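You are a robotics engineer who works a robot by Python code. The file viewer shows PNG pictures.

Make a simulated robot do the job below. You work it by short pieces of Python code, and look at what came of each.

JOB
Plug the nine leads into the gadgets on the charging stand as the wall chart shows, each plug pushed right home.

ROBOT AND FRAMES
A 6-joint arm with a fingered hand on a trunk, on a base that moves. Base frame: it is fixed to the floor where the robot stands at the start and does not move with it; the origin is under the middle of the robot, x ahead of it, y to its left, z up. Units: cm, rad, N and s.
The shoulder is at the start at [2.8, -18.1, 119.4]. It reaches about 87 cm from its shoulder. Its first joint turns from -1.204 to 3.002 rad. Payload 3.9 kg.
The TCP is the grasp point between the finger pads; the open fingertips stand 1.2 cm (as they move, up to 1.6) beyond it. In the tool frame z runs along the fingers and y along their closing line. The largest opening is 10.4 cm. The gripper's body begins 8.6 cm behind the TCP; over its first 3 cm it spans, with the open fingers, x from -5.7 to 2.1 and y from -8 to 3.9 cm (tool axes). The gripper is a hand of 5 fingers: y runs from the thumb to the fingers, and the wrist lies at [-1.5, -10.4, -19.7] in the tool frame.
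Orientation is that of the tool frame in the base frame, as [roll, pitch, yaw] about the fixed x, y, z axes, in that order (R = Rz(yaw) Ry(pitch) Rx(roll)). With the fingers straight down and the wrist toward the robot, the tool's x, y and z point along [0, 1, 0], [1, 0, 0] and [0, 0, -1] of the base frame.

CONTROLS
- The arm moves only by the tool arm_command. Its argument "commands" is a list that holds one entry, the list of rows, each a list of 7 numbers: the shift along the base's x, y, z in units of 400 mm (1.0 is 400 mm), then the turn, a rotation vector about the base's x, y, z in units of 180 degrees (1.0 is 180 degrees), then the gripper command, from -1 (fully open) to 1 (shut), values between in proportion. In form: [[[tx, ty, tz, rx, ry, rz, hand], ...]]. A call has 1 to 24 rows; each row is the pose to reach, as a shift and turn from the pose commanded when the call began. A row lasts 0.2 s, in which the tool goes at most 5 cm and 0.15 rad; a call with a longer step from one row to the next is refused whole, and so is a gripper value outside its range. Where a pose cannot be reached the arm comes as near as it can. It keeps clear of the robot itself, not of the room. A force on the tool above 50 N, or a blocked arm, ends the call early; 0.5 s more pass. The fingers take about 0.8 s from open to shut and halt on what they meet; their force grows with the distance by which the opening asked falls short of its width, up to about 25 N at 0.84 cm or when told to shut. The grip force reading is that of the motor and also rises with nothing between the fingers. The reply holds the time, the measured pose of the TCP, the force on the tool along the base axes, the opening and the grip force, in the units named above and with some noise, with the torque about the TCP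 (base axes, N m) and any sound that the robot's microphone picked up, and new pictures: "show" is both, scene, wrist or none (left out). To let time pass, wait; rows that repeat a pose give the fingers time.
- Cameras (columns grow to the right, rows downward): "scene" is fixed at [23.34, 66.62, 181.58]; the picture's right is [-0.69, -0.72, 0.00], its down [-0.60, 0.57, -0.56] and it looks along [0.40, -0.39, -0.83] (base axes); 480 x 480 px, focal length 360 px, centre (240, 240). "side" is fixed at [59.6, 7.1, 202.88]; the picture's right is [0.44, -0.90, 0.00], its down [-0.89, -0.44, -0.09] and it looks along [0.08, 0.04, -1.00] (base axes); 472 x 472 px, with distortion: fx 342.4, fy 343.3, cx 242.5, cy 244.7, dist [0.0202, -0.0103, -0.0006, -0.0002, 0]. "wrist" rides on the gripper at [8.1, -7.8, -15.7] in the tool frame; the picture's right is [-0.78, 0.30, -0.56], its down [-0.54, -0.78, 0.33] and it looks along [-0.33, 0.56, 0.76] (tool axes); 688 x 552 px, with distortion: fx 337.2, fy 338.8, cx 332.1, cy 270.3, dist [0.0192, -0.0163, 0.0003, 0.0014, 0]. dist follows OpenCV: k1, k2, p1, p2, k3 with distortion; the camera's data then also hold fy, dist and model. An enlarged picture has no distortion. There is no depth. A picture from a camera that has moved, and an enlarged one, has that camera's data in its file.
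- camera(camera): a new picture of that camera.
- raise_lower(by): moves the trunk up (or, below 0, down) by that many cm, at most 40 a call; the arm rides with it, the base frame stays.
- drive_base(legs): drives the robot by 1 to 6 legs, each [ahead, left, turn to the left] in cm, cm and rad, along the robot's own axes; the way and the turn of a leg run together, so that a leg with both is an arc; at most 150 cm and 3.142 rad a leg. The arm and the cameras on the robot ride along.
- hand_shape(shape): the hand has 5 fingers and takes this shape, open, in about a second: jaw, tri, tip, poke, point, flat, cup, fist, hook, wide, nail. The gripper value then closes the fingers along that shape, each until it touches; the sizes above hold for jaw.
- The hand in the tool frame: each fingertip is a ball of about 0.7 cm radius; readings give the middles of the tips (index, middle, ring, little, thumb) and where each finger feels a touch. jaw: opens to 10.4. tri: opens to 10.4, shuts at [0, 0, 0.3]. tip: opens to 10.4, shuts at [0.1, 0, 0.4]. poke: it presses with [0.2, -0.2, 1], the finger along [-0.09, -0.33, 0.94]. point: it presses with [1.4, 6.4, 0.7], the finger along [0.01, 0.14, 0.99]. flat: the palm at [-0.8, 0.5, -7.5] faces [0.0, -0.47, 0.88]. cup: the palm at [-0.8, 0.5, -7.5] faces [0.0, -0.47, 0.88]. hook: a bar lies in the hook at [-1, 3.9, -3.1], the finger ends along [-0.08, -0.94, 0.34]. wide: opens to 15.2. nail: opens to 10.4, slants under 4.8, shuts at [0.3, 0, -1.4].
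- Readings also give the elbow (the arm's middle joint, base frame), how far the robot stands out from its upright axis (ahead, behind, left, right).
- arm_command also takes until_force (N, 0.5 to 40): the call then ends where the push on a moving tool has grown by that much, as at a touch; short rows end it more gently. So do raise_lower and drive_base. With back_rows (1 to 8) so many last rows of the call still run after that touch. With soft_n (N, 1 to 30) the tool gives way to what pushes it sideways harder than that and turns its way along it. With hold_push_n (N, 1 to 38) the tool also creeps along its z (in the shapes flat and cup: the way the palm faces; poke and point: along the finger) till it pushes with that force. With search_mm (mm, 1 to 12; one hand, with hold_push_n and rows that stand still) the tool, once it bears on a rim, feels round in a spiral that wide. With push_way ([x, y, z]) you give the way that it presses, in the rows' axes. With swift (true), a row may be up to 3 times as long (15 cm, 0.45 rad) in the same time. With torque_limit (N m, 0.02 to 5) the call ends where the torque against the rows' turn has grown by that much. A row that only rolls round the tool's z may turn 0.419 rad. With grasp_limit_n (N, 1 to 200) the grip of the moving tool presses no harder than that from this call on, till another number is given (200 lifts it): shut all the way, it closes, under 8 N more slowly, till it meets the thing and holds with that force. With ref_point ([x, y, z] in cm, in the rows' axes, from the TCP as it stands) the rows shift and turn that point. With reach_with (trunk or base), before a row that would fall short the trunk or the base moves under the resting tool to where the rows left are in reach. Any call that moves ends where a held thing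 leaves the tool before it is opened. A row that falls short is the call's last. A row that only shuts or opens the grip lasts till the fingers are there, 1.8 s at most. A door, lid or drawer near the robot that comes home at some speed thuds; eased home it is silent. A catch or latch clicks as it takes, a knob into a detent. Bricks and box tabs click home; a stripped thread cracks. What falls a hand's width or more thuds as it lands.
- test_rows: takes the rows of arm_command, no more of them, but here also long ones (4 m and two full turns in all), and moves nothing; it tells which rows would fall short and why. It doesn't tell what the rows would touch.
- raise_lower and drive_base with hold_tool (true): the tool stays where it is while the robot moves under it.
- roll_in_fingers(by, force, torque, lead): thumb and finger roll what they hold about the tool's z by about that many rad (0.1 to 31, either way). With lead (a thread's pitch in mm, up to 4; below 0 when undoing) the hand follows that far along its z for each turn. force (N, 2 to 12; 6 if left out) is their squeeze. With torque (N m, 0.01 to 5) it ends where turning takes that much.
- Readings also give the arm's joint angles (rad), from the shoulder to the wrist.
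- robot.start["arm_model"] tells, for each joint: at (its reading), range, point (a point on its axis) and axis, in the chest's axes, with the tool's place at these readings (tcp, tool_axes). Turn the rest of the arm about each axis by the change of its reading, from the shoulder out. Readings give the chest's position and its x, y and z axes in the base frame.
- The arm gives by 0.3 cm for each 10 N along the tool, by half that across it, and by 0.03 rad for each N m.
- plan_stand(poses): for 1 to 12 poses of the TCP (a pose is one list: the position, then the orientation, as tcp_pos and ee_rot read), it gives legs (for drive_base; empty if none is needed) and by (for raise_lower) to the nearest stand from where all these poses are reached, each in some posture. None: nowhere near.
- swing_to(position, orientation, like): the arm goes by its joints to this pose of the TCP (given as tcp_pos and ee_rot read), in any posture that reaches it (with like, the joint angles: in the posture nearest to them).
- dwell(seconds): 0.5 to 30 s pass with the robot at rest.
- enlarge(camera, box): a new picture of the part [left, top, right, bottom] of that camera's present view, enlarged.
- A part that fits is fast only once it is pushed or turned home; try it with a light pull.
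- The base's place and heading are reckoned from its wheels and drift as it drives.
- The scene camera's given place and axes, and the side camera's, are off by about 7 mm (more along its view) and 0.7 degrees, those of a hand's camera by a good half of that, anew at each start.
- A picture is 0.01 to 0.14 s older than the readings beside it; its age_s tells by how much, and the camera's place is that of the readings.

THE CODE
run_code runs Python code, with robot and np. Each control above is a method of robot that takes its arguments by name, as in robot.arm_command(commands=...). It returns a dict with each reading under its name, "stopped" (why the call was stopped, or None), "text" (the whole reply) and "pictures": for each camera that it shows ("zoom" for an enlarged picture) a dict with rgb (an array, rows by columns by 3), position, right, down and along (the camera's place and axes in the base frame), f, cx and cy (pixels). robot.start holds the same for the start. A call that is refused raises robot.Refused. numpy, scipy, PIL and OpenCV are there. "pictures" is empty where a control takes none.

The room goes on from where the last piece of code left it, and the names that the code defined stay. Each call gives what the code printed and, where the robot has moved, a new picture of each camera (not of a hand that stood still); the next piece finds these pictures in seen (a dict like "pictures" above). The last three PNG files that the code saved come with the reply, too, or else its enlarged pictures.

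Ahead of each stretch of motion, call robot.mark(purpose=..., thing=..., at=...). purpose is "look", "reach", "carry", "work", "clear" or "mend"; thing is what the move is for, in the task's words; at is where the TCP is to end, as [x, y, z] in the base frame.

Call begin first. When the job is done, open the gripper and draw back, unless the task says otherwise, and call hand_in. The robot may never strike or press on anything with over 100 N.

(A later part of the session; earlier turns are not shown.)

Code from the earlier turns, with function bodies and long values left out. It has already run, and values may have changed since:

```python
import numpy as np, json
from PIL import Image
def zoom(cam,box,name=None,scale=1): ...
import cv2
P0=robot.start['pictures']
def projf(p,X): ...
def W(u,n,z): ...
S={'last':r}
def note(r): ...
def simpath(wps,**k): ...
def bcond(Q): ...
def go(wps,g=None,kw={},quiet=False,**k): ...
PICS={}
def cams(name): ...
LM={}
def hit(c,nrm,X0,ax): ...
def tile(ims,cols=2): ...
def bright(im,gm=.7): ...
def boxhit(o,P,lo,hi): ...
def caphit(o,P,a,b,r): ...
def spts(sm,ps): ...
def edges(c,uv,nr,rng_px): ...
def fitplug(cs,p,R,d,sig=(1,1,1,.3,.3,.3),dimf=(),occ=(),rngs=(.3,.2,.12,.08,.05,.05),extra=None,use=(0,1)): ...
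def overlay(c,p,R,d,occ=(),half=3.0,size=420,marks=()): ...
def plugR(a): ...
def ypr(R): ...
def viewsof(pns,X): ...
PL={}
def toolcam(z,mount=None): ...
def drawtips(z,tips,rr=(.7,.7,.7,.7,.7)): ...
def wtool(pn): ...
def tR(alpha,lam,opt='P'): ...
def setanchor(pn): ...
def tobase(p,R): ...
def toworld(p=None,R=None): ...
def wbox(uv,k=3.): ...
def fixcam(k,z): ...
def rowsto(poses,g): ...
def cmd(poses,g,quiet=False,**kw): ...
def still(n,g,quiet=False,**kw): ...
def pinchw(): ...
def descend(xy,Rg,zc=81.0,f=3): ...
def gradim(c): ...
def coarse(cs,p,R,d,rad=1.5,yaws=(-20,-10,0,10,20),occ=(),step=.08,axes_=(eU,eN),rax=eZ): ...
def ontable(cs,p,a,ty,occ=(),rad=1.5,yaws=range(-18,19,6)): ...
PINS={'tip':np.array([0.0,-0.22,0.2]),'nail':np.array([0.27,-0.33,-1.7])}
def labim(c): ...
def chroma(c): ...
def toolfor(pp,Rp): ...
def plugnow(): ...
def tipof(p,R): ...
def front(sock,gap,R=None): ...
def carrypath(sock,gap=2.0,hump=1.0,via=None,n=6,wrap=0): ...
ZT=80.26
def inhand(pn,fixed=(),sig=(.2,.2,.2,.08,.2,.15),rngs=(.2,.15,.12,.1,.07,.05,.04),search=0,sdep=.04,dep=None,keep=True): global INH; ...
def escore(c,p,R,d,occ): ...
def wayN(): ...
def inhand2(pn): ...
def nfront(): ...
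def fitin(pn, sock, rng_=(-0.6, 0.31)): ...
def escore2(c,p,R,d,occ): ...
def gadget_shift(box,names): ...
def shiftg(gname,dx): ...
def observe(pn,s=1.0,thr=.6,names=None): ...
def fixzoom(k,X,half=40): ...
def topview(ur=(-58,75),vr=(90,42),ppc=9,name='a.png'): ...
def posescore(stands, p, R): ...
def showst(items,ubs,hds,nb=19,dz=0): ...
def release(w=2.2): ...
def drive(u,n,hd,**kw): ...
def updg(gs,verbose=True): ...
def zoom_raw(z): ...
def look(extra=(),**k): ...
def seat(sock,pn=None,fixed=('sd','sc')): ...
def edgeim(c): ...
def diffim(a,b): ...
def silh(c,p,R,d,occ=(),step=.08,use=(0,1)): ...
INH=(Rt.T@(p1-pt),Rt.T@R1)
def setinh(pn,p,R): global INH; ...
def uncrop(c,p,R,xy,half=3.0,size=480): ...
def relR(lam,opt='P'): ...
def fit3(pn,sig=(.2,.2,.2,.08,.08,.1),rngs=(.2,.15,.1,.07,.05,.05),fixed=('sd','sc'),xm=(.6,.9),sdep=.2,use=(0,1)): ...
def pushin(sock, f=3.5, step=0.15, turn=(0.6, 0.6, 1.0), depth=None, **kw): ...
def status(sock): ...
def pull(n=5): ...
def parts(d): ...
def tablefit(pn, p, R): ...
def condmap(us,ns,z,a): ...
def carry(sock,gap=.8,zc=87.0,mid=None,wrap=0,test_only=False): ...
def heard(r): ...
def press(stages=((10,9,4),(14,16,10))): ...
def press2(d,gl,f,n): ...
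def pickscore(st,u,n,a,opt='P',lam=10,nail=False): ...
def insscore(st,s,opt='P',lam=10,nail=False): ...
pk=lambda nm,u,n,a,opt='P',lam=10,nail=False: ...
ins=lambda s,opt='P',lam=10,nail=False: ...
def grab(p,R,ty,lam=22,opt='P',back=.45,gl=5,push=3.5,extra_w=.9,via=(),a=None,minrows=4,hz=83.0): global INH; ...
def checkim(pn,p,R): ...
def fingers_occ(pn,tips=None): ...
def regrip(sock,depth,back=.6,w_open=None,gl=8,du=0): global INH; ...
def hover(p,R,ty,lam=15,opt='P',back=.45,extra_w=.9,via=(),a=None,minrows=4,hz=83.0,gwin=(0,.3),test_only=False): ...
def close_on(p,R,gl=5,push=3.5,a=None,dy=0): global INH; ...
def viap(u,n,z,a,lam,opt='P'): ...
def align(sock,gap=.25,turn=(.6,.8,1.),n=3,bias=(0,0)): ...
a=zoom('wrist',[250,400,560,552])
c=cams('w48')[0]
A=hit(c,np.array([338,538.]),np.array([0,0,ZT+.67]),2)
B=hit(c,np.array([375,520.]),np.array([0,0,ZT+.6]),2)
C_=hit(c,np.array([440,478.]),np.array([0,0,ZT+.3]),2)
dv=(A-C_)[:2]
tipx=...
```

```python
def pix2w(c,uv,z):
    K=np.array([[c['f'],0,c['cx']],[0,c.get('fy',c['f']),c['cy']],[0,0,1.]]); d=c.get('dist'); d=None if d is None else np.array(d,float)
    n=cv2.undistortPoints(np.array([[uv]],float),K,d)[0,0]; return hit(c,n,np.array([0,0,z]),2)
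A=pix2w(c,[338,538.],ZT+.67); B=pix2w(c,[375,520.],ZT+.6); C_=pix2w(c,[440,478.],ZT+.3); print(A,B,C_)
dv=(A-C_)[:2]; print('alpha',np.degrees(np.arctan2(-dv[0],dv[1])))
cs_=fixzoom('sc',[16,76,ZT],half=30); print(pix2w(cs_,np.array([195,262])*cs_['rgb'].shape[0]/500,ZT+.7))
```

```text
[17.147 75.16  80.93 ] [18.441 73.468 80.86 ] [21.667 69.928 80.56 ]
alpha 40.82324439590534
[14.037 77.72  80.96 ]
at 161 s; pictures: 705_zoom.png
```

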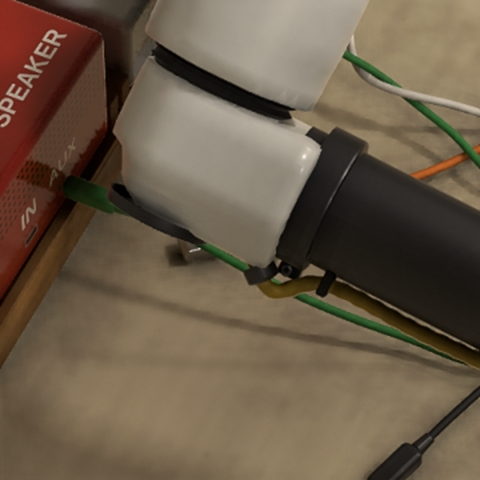

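```python
pw_,Rw=toworld()
robot.mark(purpose='clear',thing='green lead plug in computer OUT',at=list(W(*(pw_+[0,-1,3]))))
release(1.55)
up=tobase(pw_+[0,-.6,2.2],Rw)
Rg=tR(48,18); tgt=tobase(np.array([16.6,75.4,86.3]),Rg)
wps=[up,viap(21,77.5,88.5,22,17),tgt]
Q=simpath(wps); print(bcond(Q).max())
robot.mark(purpose='reach',thing='orange lead, second plug',at=list(W(16.5,75.6,81.2)))
go(wps)
note(robot.hand_shape(shape='tip')); S['g']=-1.; PIN=PINS['tip']
p=np.array([16.15,76,ZT+.67]); pn=look(extra=[p])
cs=viewsof([pn],p)+[fixzoom('sd',p),fixzoom('sc',p)]
p,R,d,inf=ontable(cs[:1],p[:2],48,'L',occ=fingers_occ(pn),rad=.8); print(p,ypr(R),inf['inl'])
Image.fromarray(tile([overlay(c,p,R,d,size=400,half=3.5) for c in cs]+seat('OUT'),3)).save('a.png')
```

```text
rows 8 err 0.0001 margin 0.47 min|j6| 1.38 maxstep 0.16 end [ 0.219  0.593  1.868  0.249 -1.378  1.075]
-0.3149477655745316
t 164.9 tcp [16.103 75.042 86.38 ] F [ 0.004 -0.538  1.1  ] w 1.56 gf 0.1 q [ 0.225  0.579  1.88   0.236 -1.395  1.066] stop None
    ["joints allow a turn about the tool's z of: [1.047, -2.618]"]
w54 n 27 jit [ 0.104 -0.017  0.018  0.001 -0.002 -0.001] tool [16.485 75.365 86.27 ]
[15.906 76.151 80.941] [43.7  0.1  0. ] [0.84]
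OUT gap 0.02 off [ 0.032 -0.01 ] [-1.1 -3.6  0.3] [0.75, 0.36]
at 166 s; pictures: scene, wrist, side, a.png
```

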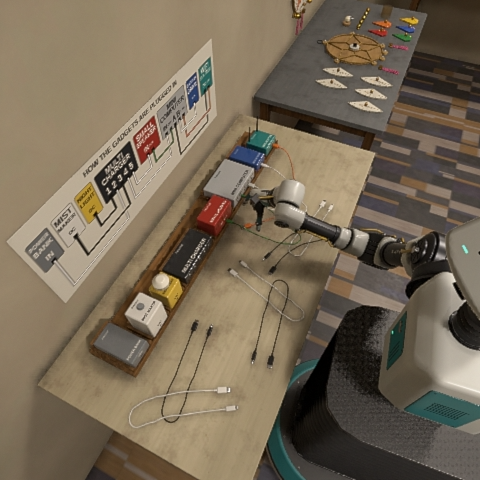

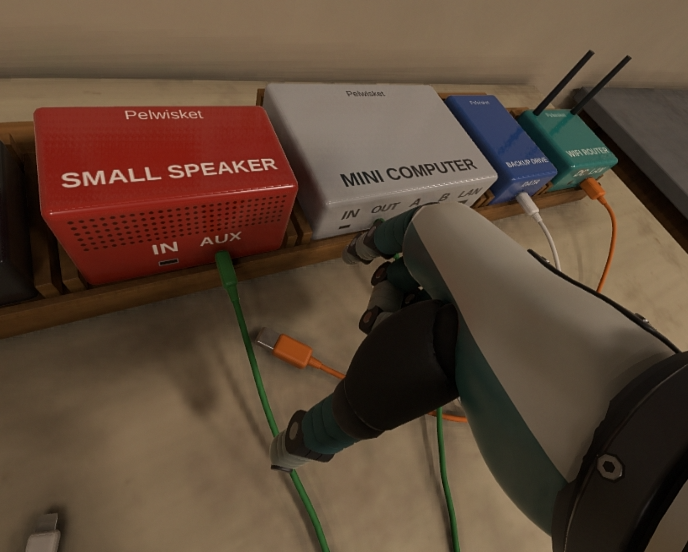

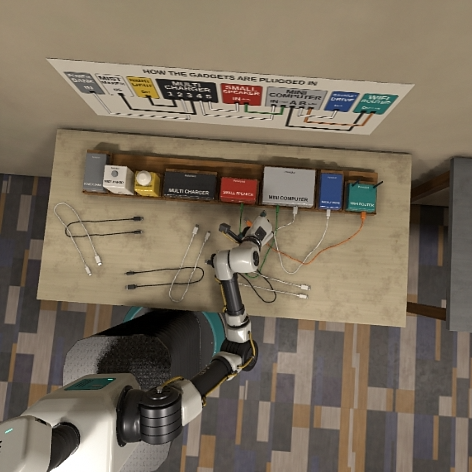

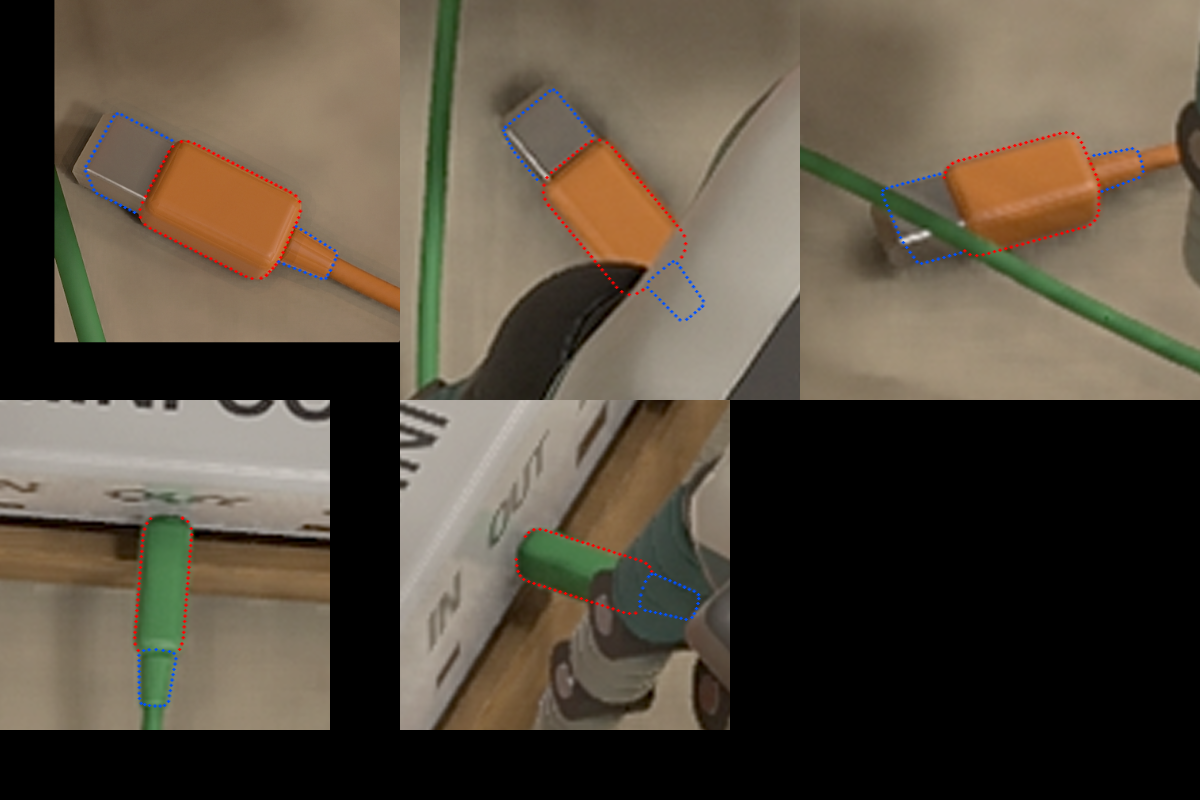

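```python
R=plugR(43.7)
hover(p,R,'L',lam=18,back=.5,extra_w=.9,hz=83.4,gwin=(0,.15))
close_on(p,R,gl=6)
pn=look(); p,R,im=tablefit(pn,p,R); Image.fromarray(im).save('a.png')
carry('PLAN',gap=.6,mid=[[18,75.5,85.8,35],[26,76,87.3,10],[33,77,86.5,0]],test_only=True)
```

```text
rows 1 err 0.0001 margin 0.62 min|j6| 1.35 maxstep 0.12 end [ 0.225  0.499  1.801  0.125 -1.35   1.099]
cond -0.31378360071005634
w 2.57 None pinch [16.147 75.599 83.268]
t 170.7 tcp [16.013 75.582 81.24 ] F [-0.9    0.995  0.   ] w 2.49 gf 0.0 q [ 0.209  0.468  1.758  0.096 -1.288  1.096] stop stopped in row 11: the force on the tool changed by as much as was asked; the commanded pose now lies on the row's line, as far along as the tool got
    ["joints allow a turn about the tool's z of: [1.396, -2.793]", "stopped in row 11: the force on the tool changed by as much as was asked; the commanded pose now lies on the row's line, as far along as the tool got"]
pinch at [16.252 75.892 80.99 ]
t 172.9 tcp [15.821 75.667 81.12 ] F [ 0.697 -1.238  3.9  ] w 0.98 gf 5.7 q [ 0.211  0.466  1.756  0.094 -1.286  1.094] stop None
    ['mean force: [-0.92, -0.49, 4.08]', 'touch: [[0.12, 0.71, 0.39], -, -, -, [-0.11, -1.0, 0.64]]', "joints allow a turn about the tool's z of: [1.396, -2.793]"]
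[[0.09, 1.23, 0.43], [-0.83, -0.15, -5.79], [-2.52, -0.53, -6.35], [-3.54, -0.73, -6.86], [-0.03, -1.43, 0.3]]
w55 n 28 jit [ 0.054  0.028  0.123 -0.001  0.     0.001] tool [16.255 75.902 81.226]
plug [15.819 76.155 80.928] [44.6  0.1 -0.2] [0.81] inhand [ 0.365 -0.14   0.436] tips in plug frame [-0.386 -1.355  0.09  -0.498  1.307  0.188]
rows 9 err 0.0001 margin 0.42 min|j6| 1.27 maxstep 0.16 end [ 0.616  0.556  1.112 -0.139 -1.364  1.573]
cond -0.3072690241233408
every row is in reach
fingertips at the last pose, as now bent (base frame): [[87.0, -4.2, 84.0], [83.9, -3.8, 89.7], [82.1, -4.1, 89.7], [81.0, -4.4, 89.9], [86.0, -1.8, 84.1]]
at 173 s; pictures: scene, wrist, side, a.png
```

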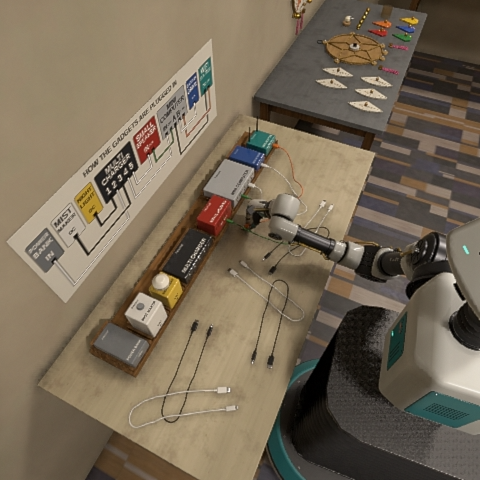

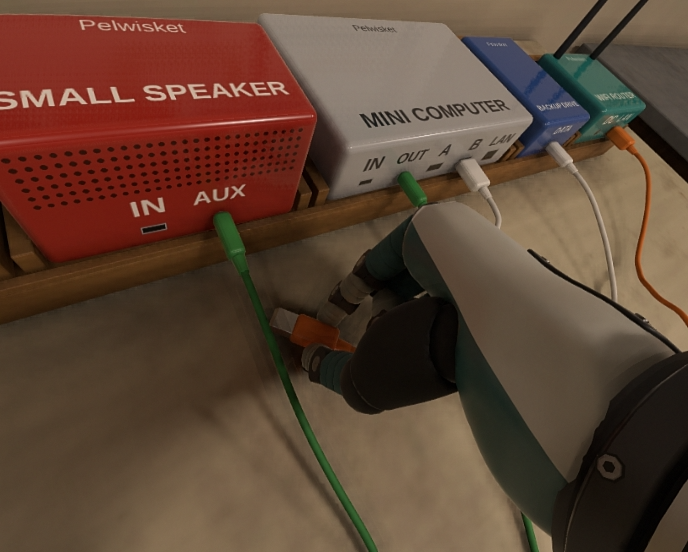

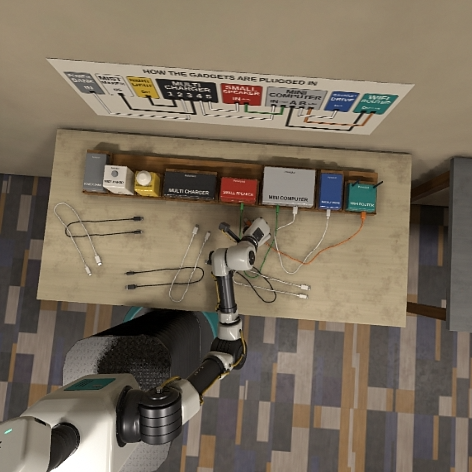

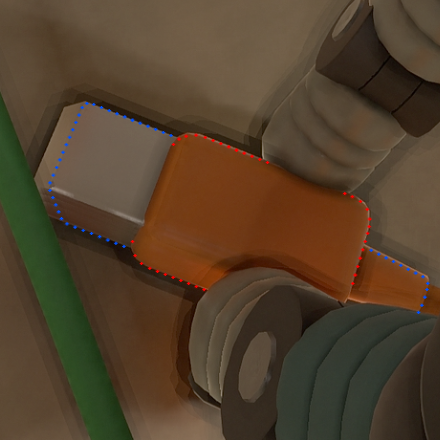

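```python
robot.mark(purpose='carry',thing='orange lead, second plug to computer LAN',at=list(W(34.6,79.4,84.4)))
carry('PLAN',gap=.6,mid=[[18,75.5,85.8,35],[26,75.5,87.3,10],[33.5,76.5,86.5,0]])
updg(['PC']); pn=look(); p,R=fit3(pn); checkim(pn,p,R); print(LM['s_PLAN']['X'])
```

```text
rows 9 err 0.0001 margin 0.41 min|j6| 1.27 maxstep 0.17 end [ 0.616  0.556  1.112 -0.139 -1.364  1.573]
cond -0.307269725299135
t 175.2 tcp [34.203 79.473 84.23 ] F [ 0.316 -0.016 -1.2  ] w 0.91 gf 6.1 q [ 0.606  0.557  1.141 -0.138 -1.391  1.574] stop None
    ['touch: [[0.11, 0.72, 0.41], -, -, -, [0.07, -0.69, 0.3]]', "joints allow a turn about the tool's z of: [0.698, -2.269]"]
PC shift [-0.034  0.08 ] turn 0.02 deg 3
w56 n 8 jit [ 0.066  0.058  0.081 -0.     0.001 -0.001] tool [34.643 79.534 84.205]
plug [34.595 80.046 83.812] [-1.7  0.9 -1. ] tip [34.667 82.445 83.851] [0.84, 0.39, 0.17] inhand [ 0.364 -0.056  0.532]
[34.554 83.134 84.254]
at 176 s; pictures: scene, wrist, side, a.png, b.png
```

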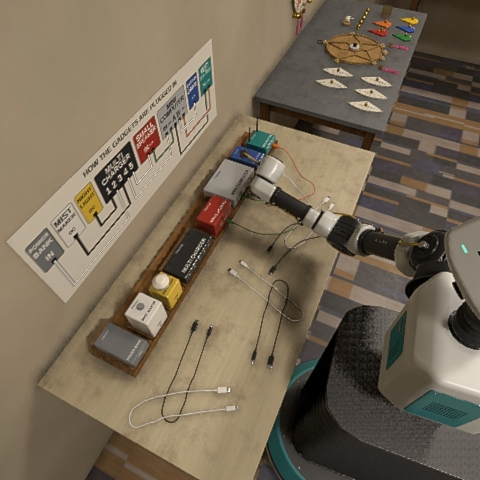

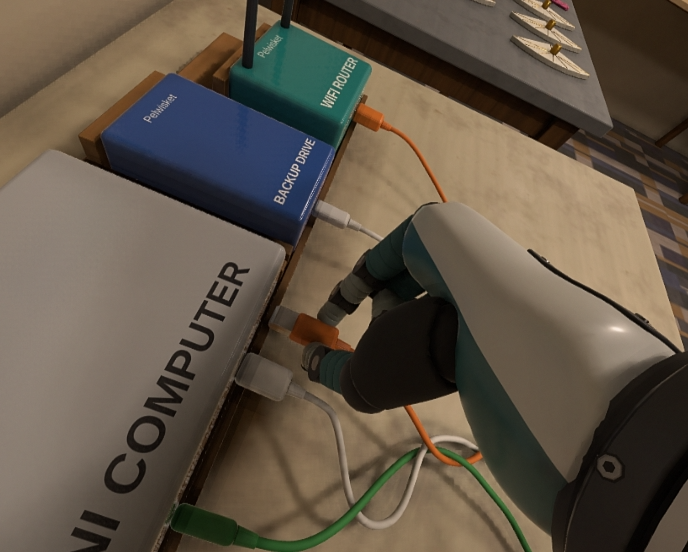

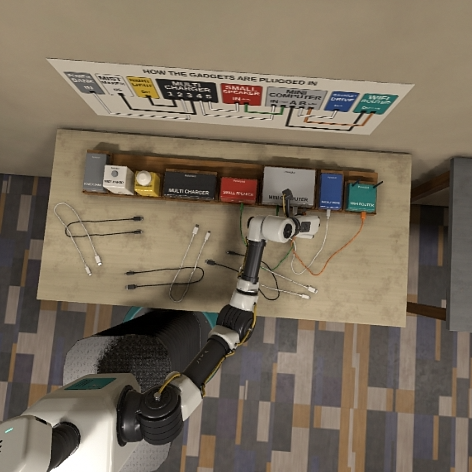

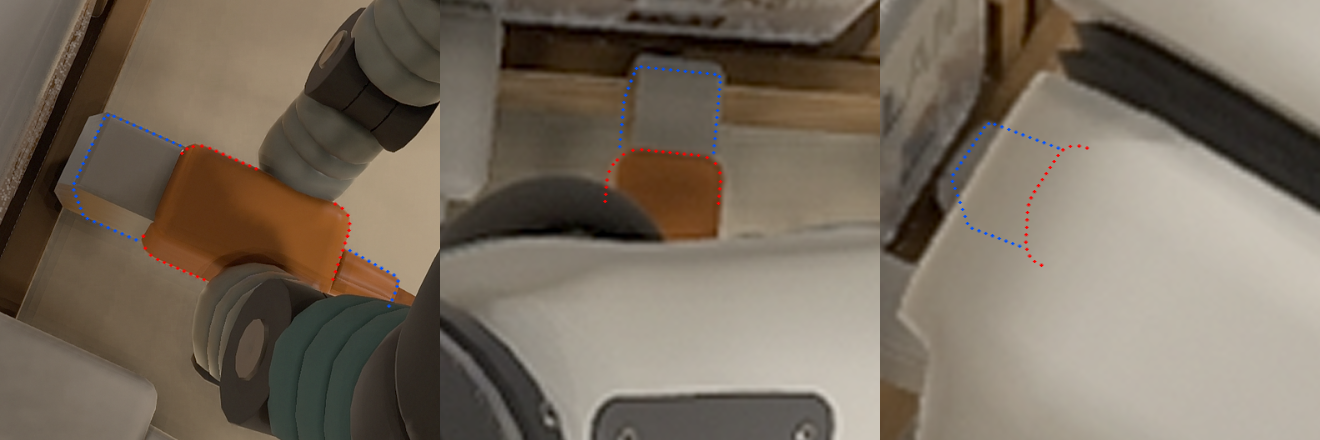

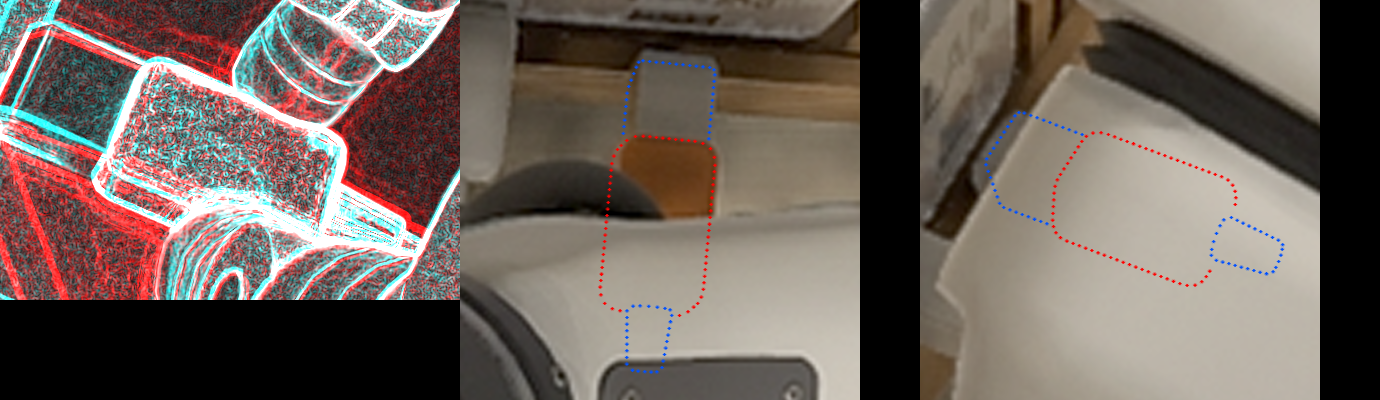

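```python
INH[0][:]=[0.365,-0.12,0.46]
p,R=fit3(pn,fixed=('sd',),xm=(.7,),sdep=.04)
robot.mark(purpose='work',thing='orange plug into computer LAN',at=list(W(34.6,81.2,84.5)))
align('PLAN',gap=.2,bias=(0,.04))
pn=look(); p,R=fit3(pn,fixed=('sd',),xm=(.7,),sdep=.04); print(tipof(p,R)-LM['s_PLAN']['X'])
```

```text
plug [34.59  80.037 83.822] [-2.8 -1.3 -0.1] tip [34.706 82.434 83.767] [0.81, 0.6] inhand [ 0.358 -0.061  0.52 ]
t 176.3 tcp [34.237 79.642 84.7  ] F [-0.777 -0.341 -0.5  ] w 0.91 gf 5.9 q [ 0.588  0.576  1.175 -0.098 -1.367  1.545] stop None
    ['touch: [[0.07, 0.74, 0.44], -, -, -, [0.09, -0.79, 0.35]]', "joints allow a turn about the tool's z of: [0.873, -2.269]"]
w57 n 8 jit [-0.021  0.138 -0.026 -0.     0.001  0.   ] tool [34.681 79.792 84.756]
plug [34.611 80.308 84.361] [0.2 1.  0.4] tip [34.604 82.708 84.401] [0.86, 0.65] inhand [ 0.361 -0.051  0.543]
[ 0.05  -0.426  0.147]
at 176 s; pictures: scene, wrist, side, a.png
```

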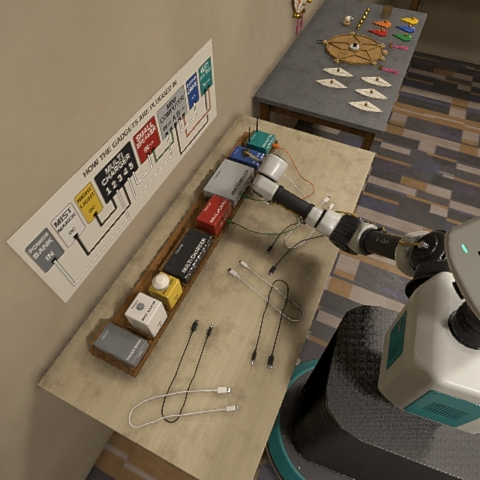

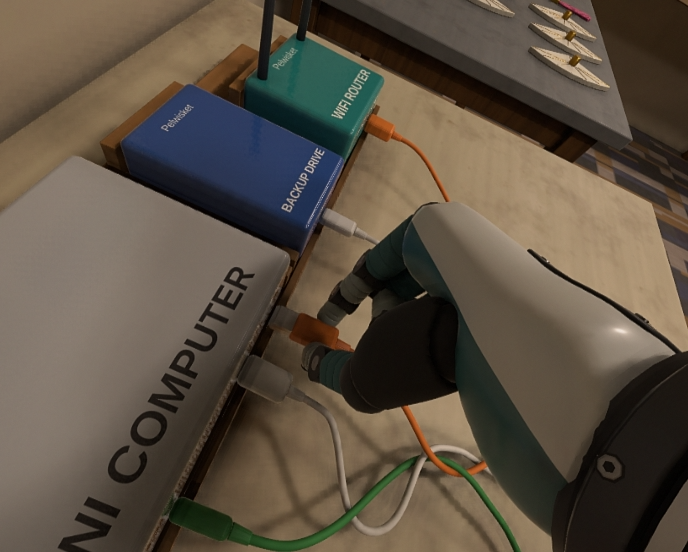

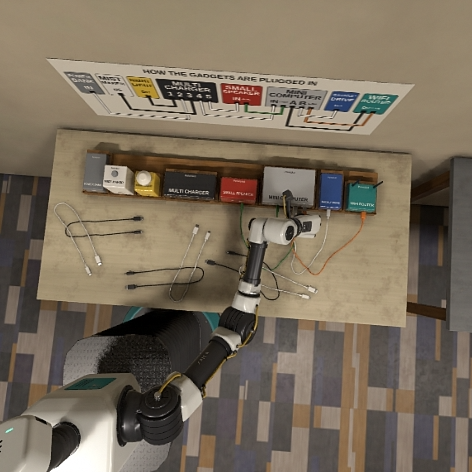

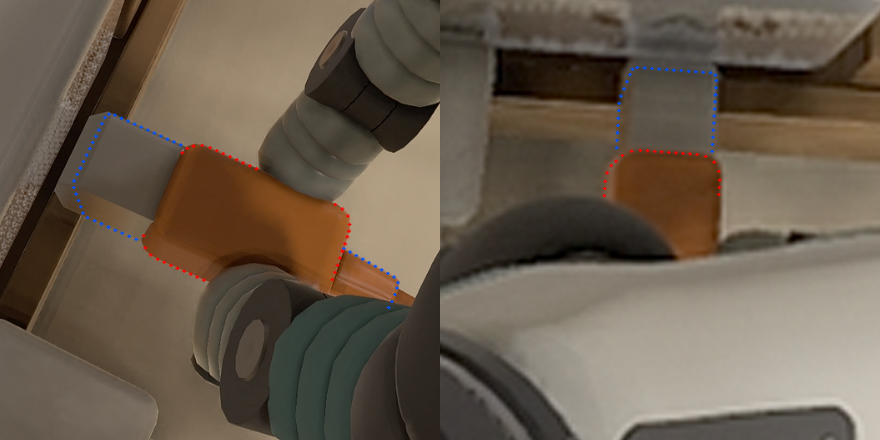

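```python
pushin('PLAN',f=3.0,depth=.55,turn=(.5,.5,.5),grasp_limit_n=8)
p,R=status('PLAN')
```

```text
t 178.6 tcp [34.27  80.359 84.69 ] F [-0.282 -1.822 -0.8  ] w 1.15 gf 7.7 q [ 0.623  0.557  1.124 -0.133 -1.349  1.532] stop stopped in row 7: the force on the tool changed by as much as was asked; the commanded pose now lies on the row's line, as far along as the tool got
    ['touch: [[0.02, 0.71, 0.45], -, -, -, [0.03, -0.8, 0.33]]', "joints allow a turn about the tool's z of: [0.698, -2.269]", "stopped in row 7: the force on the tool changed by as much as was asked; the commanded pose now lies on the row's line, as far along as the tool got"]
tip-socket [0.101 0.289 0.123] home at 1.13
PC shift [-0.034  0.081] turn 0.03 deg 3
w58 n 8 jit [-0.01   0.146 -0.029 -0.    -0.     0.001] tool [34.689 80.499 84.703]
fit 6.78 [34.627 80.947 84.299] [ 2.8  1.1 -0.2] tip-socket [-0.044  0.209  0.09 ] depth by centre 0.21 of 1.13 [0.85] inhand [ 0.296 -0.048  0.526]
at 179 s; pictures: scene, wrist, side, a.png
```

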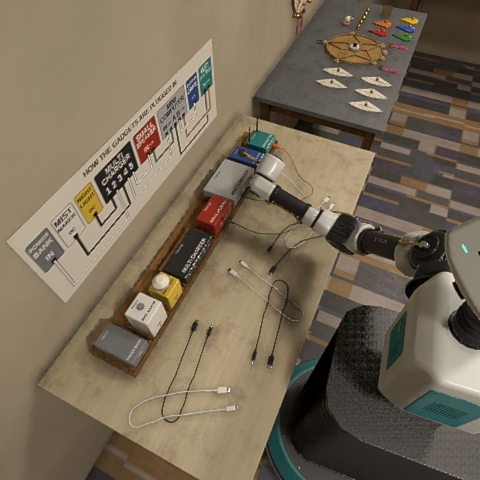

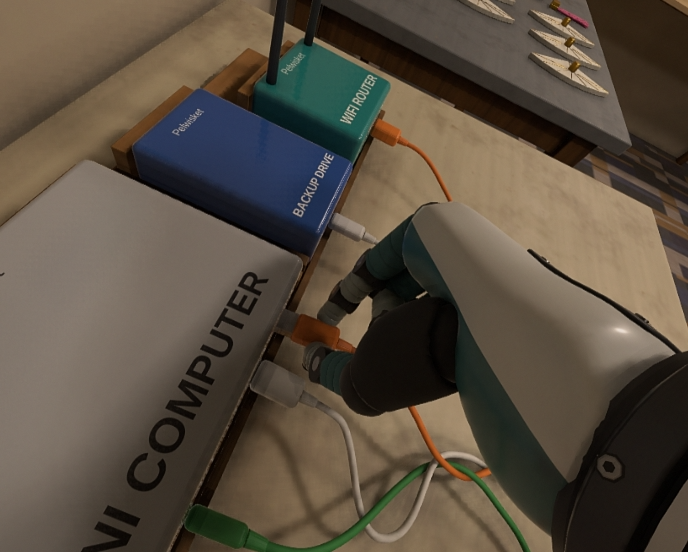

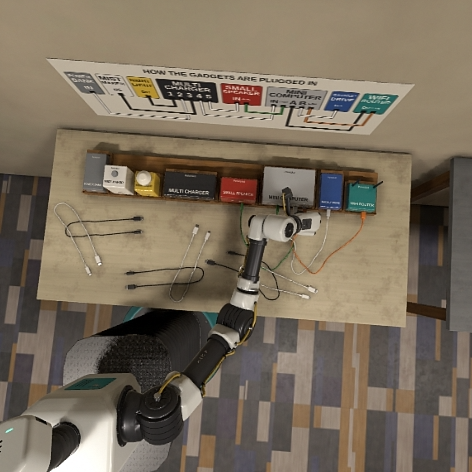

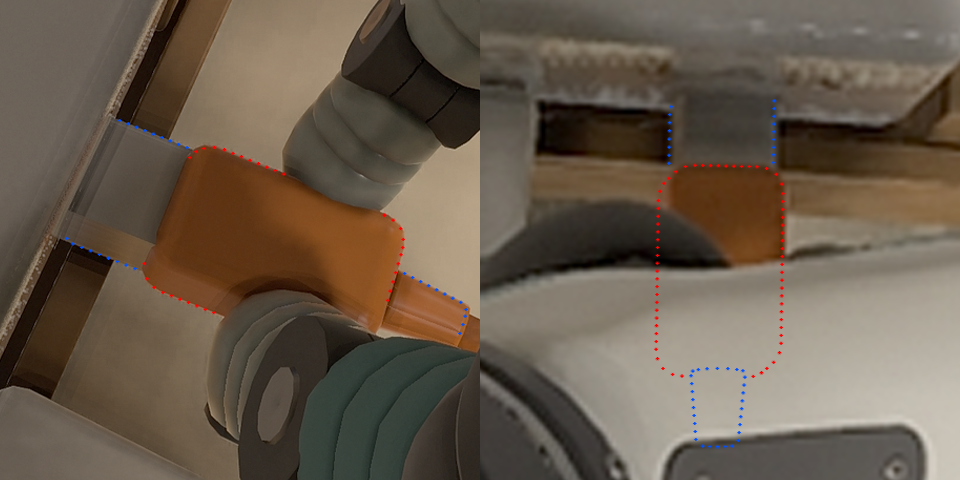

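```python
r=press2((-.12,0),14,9,6)
p,R=status('PLAN')
```

```text
t 180.2 tcp [34.152 80.771 84.63 ] F [ 1.029 -5.34   0.6  ] mean [ 0.699 -4.535  0.24 ] gf 14.1 tips [0.09, 1.23, 0.43] [-0.03, -1.3, 0.33] [] None
PC shift [-0.036  0.094] turn 0.07 deg 3
w59 n 8 jit [ 0.005  0.202  0.135  0.     0.    -0.002] tool [34.647 80.901 84.709]
fit 6.99 [34.641 81.25  84.285] [ 3.4  2.1 -0.3] tip-socket [-0.059  0.491  0.121] depth by centre 0.50 of 1.13 [0.79] inhand [0.196 0.003 0.513]
at 180 s; pictures: scene, wrist, side, a.png
```

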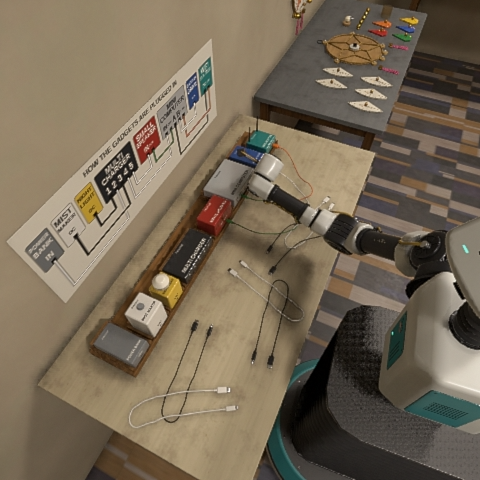

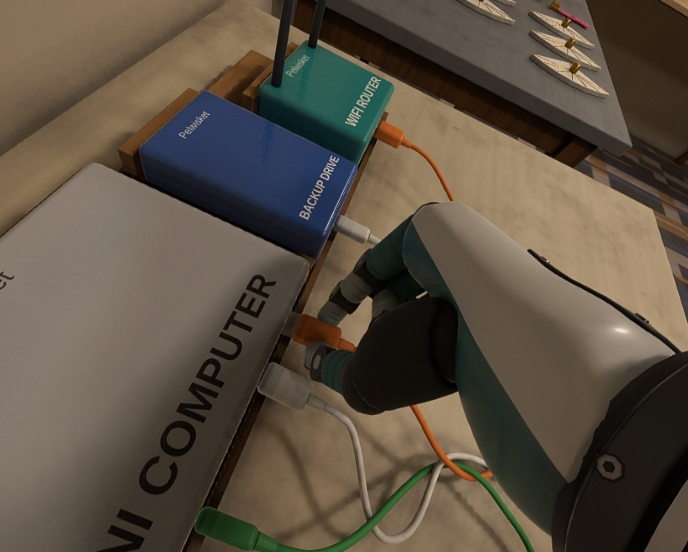

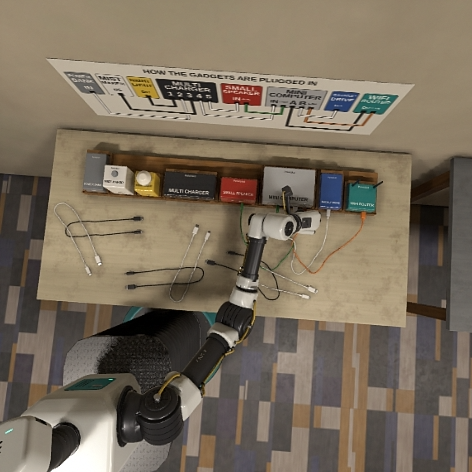

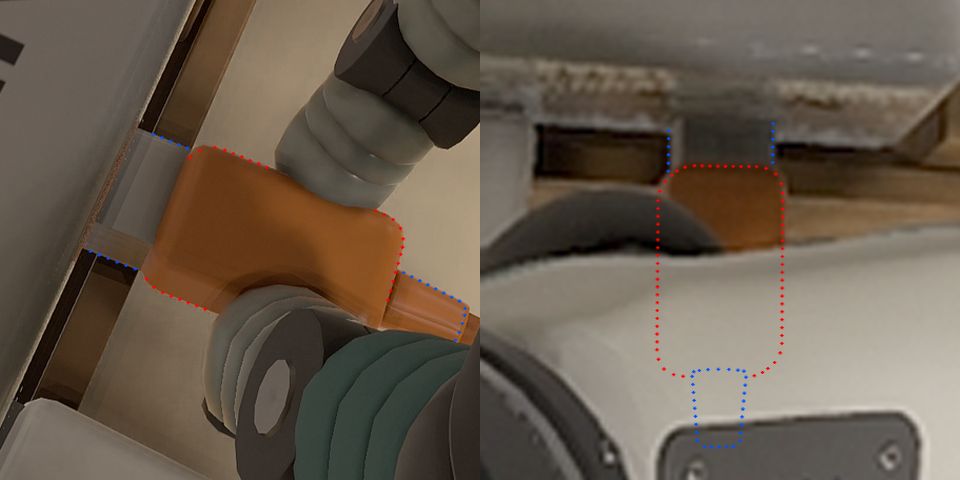

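```python
r=press2((-.08,0),21,17,11)
p,R=status('PLAN')
```

```text
t 182.7 tcp [34.377 81.155 84.79 ] F [ -0.27  -16.641   0.8  ] mean [  0.625 -13.77    0.41 ] gf 21.2 tips [0.14, 1.15, 0.33] [-0.2, -1.21, 0.19] [] None
PC shift [-0.036  0.095] turn 0.07 deg 3
w60 n 8 jit [ 0.018  0.109  0.004  0.    -0.     0.002] tool [34.753 81.286 84.785]
fit 7.11 [34.772 81.42  84.314] [ 5.9 -0.8  0.3] tip-socket [-0.032  0.653  0.028] depth by centre 0.67 of 1.13 [0.82] inhand [-0.02   0.022  0.49 ]
at 183 s; pictures: scene, wrist, side, a.png
```

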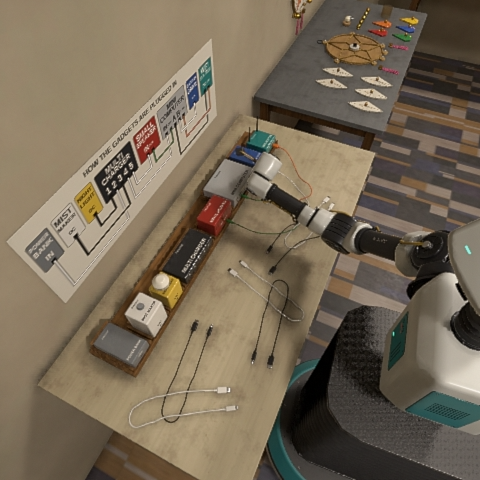

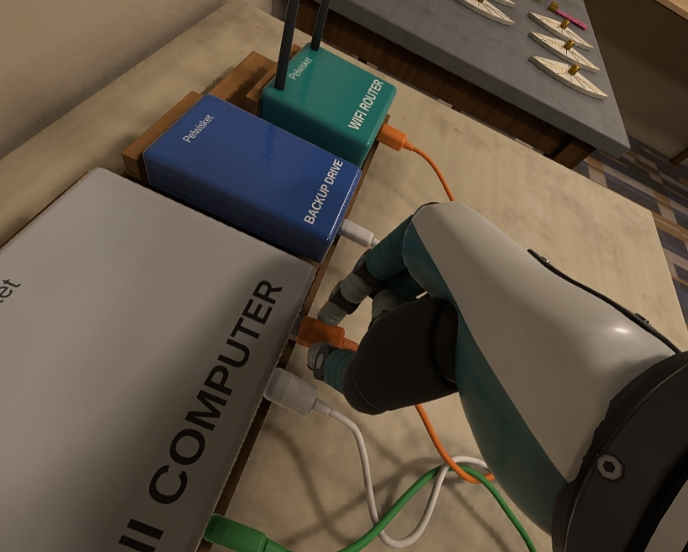

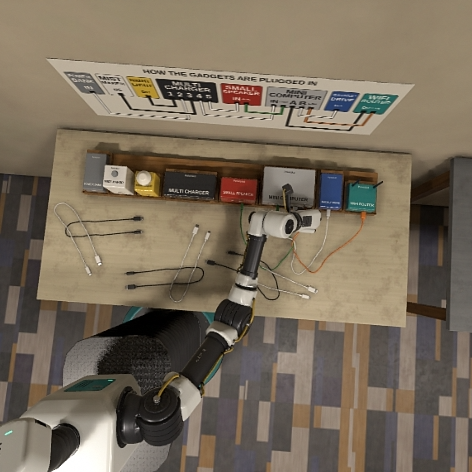

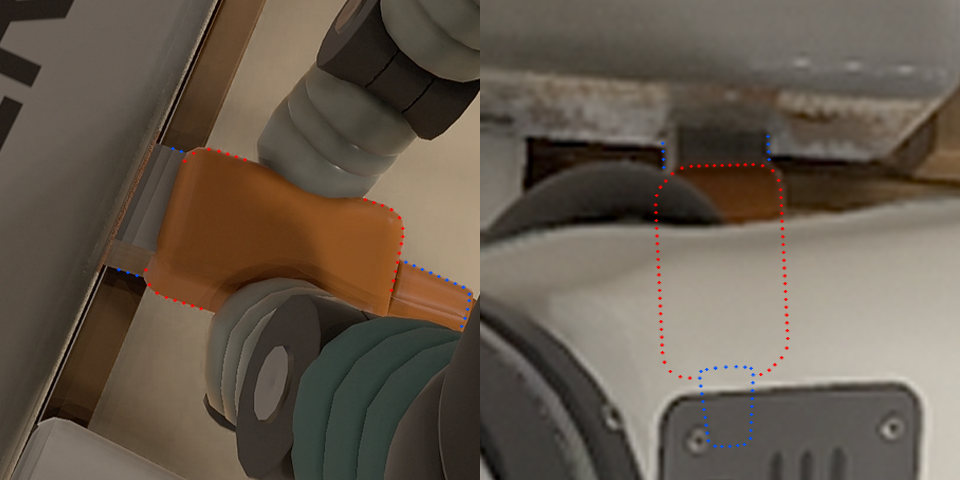

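```python
r=press2((-.3,-.03),22,17,8)
p,R=status('PLAN')
```

```text
t 184.4 tcp [34.141 81.43  84.68 ] F [  0.232 -16.73    0.7  ] mean [  1.657 -14.538   0.18 ] gf 21.9 tips [0.14, 1.15, 0.4] [-0.01, -1.14, 0.24] ['heard: snap'] None
PC shift [-0.059  0.109] turn -0.02 deg 3
w61 n 8 jit [-0.171  0.145  0.023 -0.     0.001  0.001] tool [34.481 81.643 84.668]
fit 7.62 [34.534 81.862 84.214] [ 1.   1.3 -0.6] tip-socket [-0.031  1.103  0.015] depth by centre 1.10 of 1.13 [0.85] inhand [0.065 0.056 0.5  ]
at 184 s; pictures: scene, wrist, side, a.png
```

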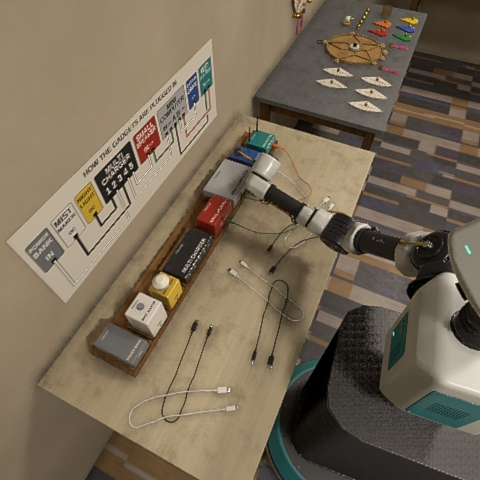

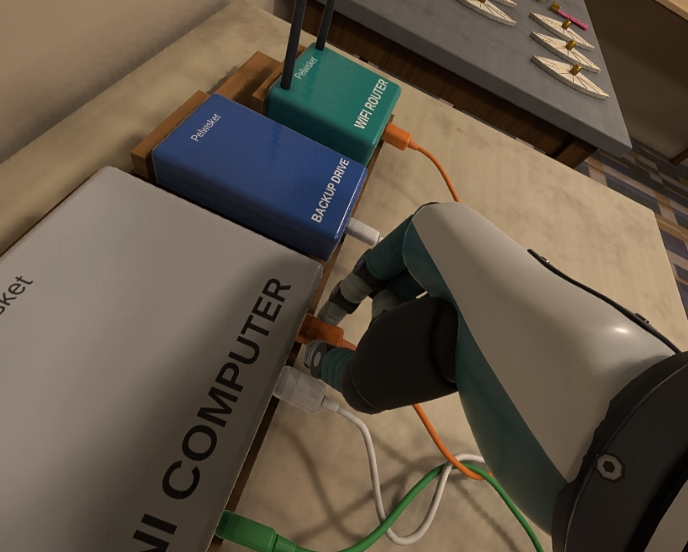

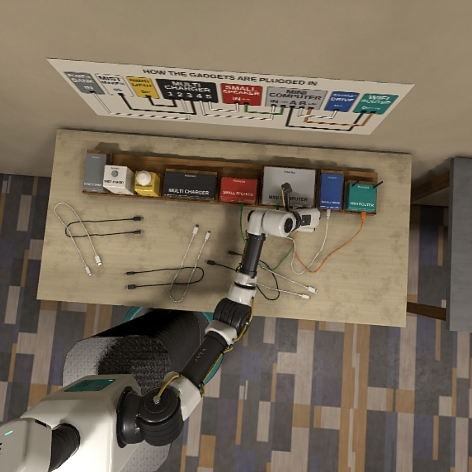

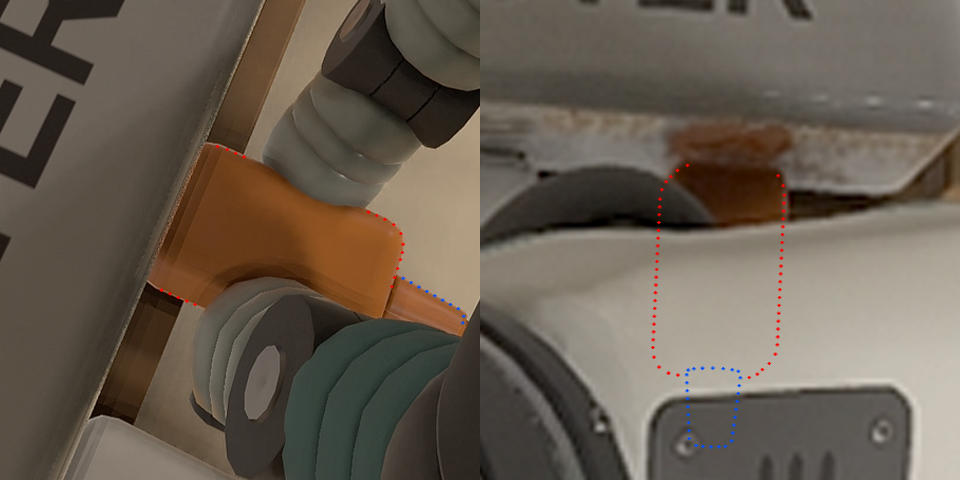

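```python
pw_,Rw=toworld()
r=cmd([tobase(pw_+np.array([.12,0,0])*min(1,i/2),Rw) for i in range(1,7)],1.0,hold_push_n=2,push_way=[-x for x in wayN()],grasp_limit_n=9); p,R=status('PLAN')
m,im=topview((-10,62),(45,90),16,'top.png')
```

```text
t 185.8 tcp [33.963 80.973 84.6  ] F [ 1.616  4.415 -2.6  ] w 1.11 gf 9.8 q [ 0.632  0.545  1.119 -0.143 -1.346  1.534] stop None
    ['mean force: [1.94, -0.84, -1.79]', 'touch: [[0.11, 0.86, 0.38], -, -, -, [0.31, -0.79, 0.28]]', "joints allow a turn about the tool's z of: [0.698, -2.269]"]
PC shift [-0.056  0.009] turn -0.65 deg 3
w62 n 8 jit [-0.072  0.096 -0.    -0.     0.001  0.   ] tool [34.269 81.018 84.654]
fit 7.42 [34.271 81.656 84.332] [-3.9  2.8 -1.6] tip-socket [-0.043  1.059  0.194] depth by centre 1.07 of 1.13 [0.95] inhand [0.499 0.023 0.511]
at 186 s; pictures: scene, wrist, side, a.png, top.png
```

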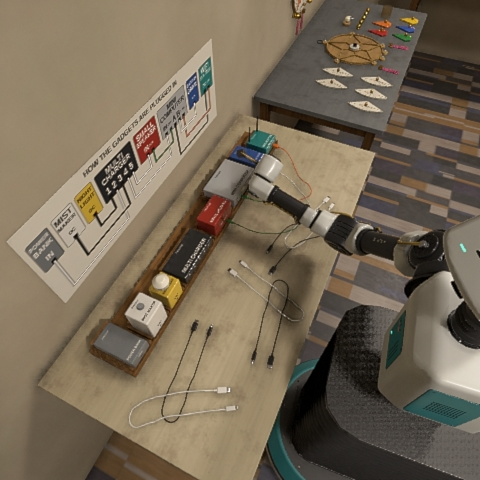

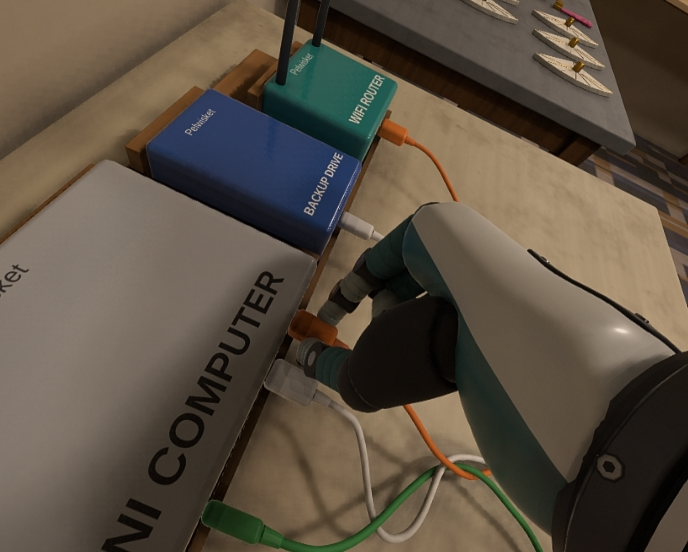

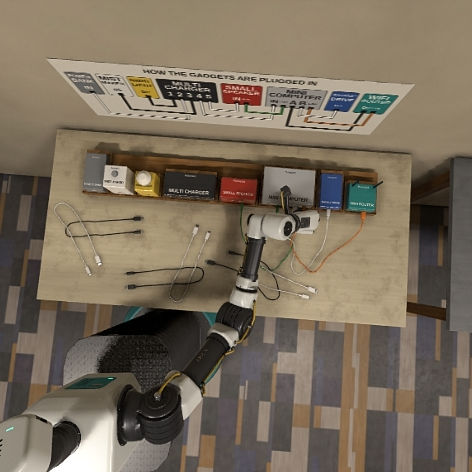

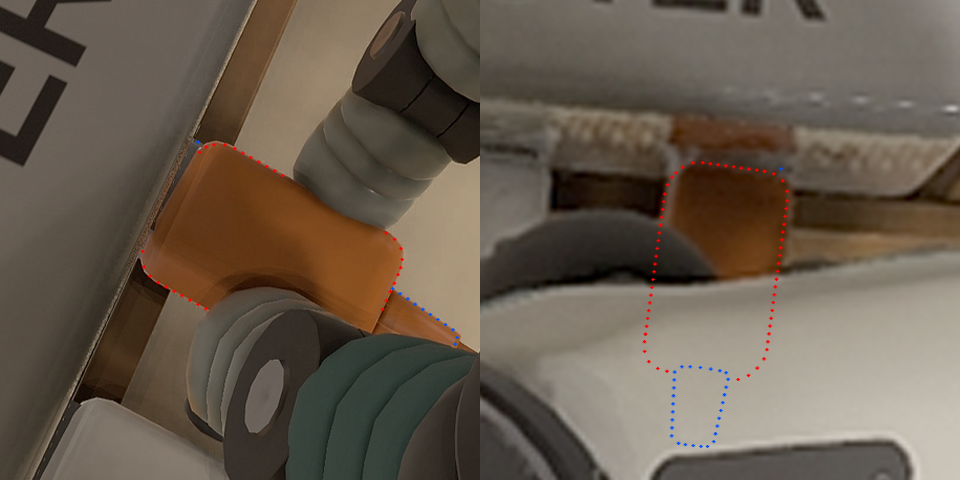

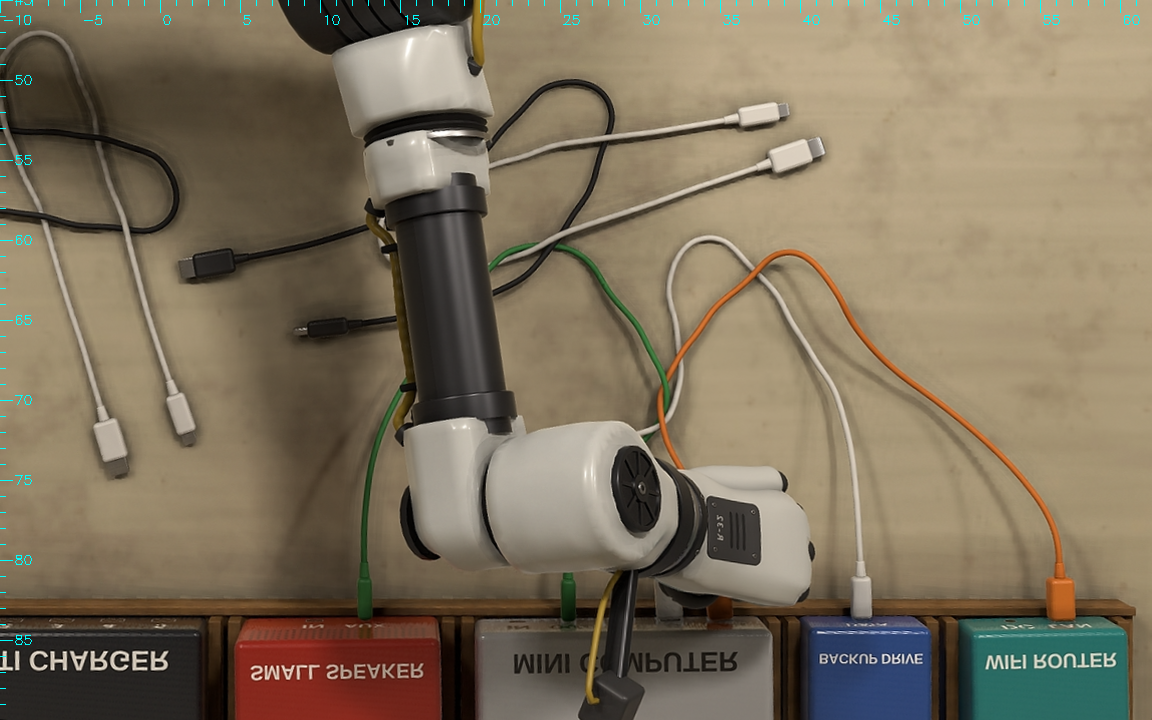

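```python
cs=[m,fixzoom('sc',[3.2,61.5,ZT])]
p,R,d,inf=ontable(cs,[3.3,61.5],82,'A',rad=.6,yaws=(-6,-3,0,3,6)); print(p,ypr(R),inf['inl']); PL['B3A']=(p,R)
ims=[overlay(c,p,R,d,size=400) for c in cs]
cs=[m,fixzoom('sc',[10.4,65.4,ZT])]
p2,R2,d,inf=ontable(cs,[10.4,65.4],84,'D',rad=.6,yaws=(-6,-3,0,3,6)); print(p2,ypr(R2),inf['inl']); PL['B3D']=(p2,R2)
ims+=[overlay(c,p2,R2,d,size=400) for c in cs]
Image.fromarray(tile(ims,4)).save('a.png')
pw_,Rw=toworld(); up=tobase(pw_+[0.2,-.5,2.6],Rw)
via=[up,viap(22,72,89,30,18),viap(5,62,86,78,18)]
hover(p,R,'A',lam=18,back=.5,extra_w=.8,via=via,hz=83.2,test_only=True)
```

```text
[ 3.379 61.462 80.686] [79.5  2.6 -0.2] [0.7, 0.46]
[10.493 65.537 80.792] [84.9  0.2 -2.6] [0.49, 0.65]
rows 14 err 0.0001 margin 0.13 min|j6| 1.20 maxstep 0.22 end [-0.265  0.626  2.352  0.387 -1.216  0.843]
cond -0.09631791012085796
every row is in reach
fingertips at the last pose, as now bent (base frame): [[59.1, 19.1, 83.1], [58.3, 16.1, 88.8], [58.5, 14.3, 88.9], [58.6, 13.0, 89.1], [56.6, 18.9, 83.3]]
at 186 s; pictures: scene, wrist, side, a.png
```

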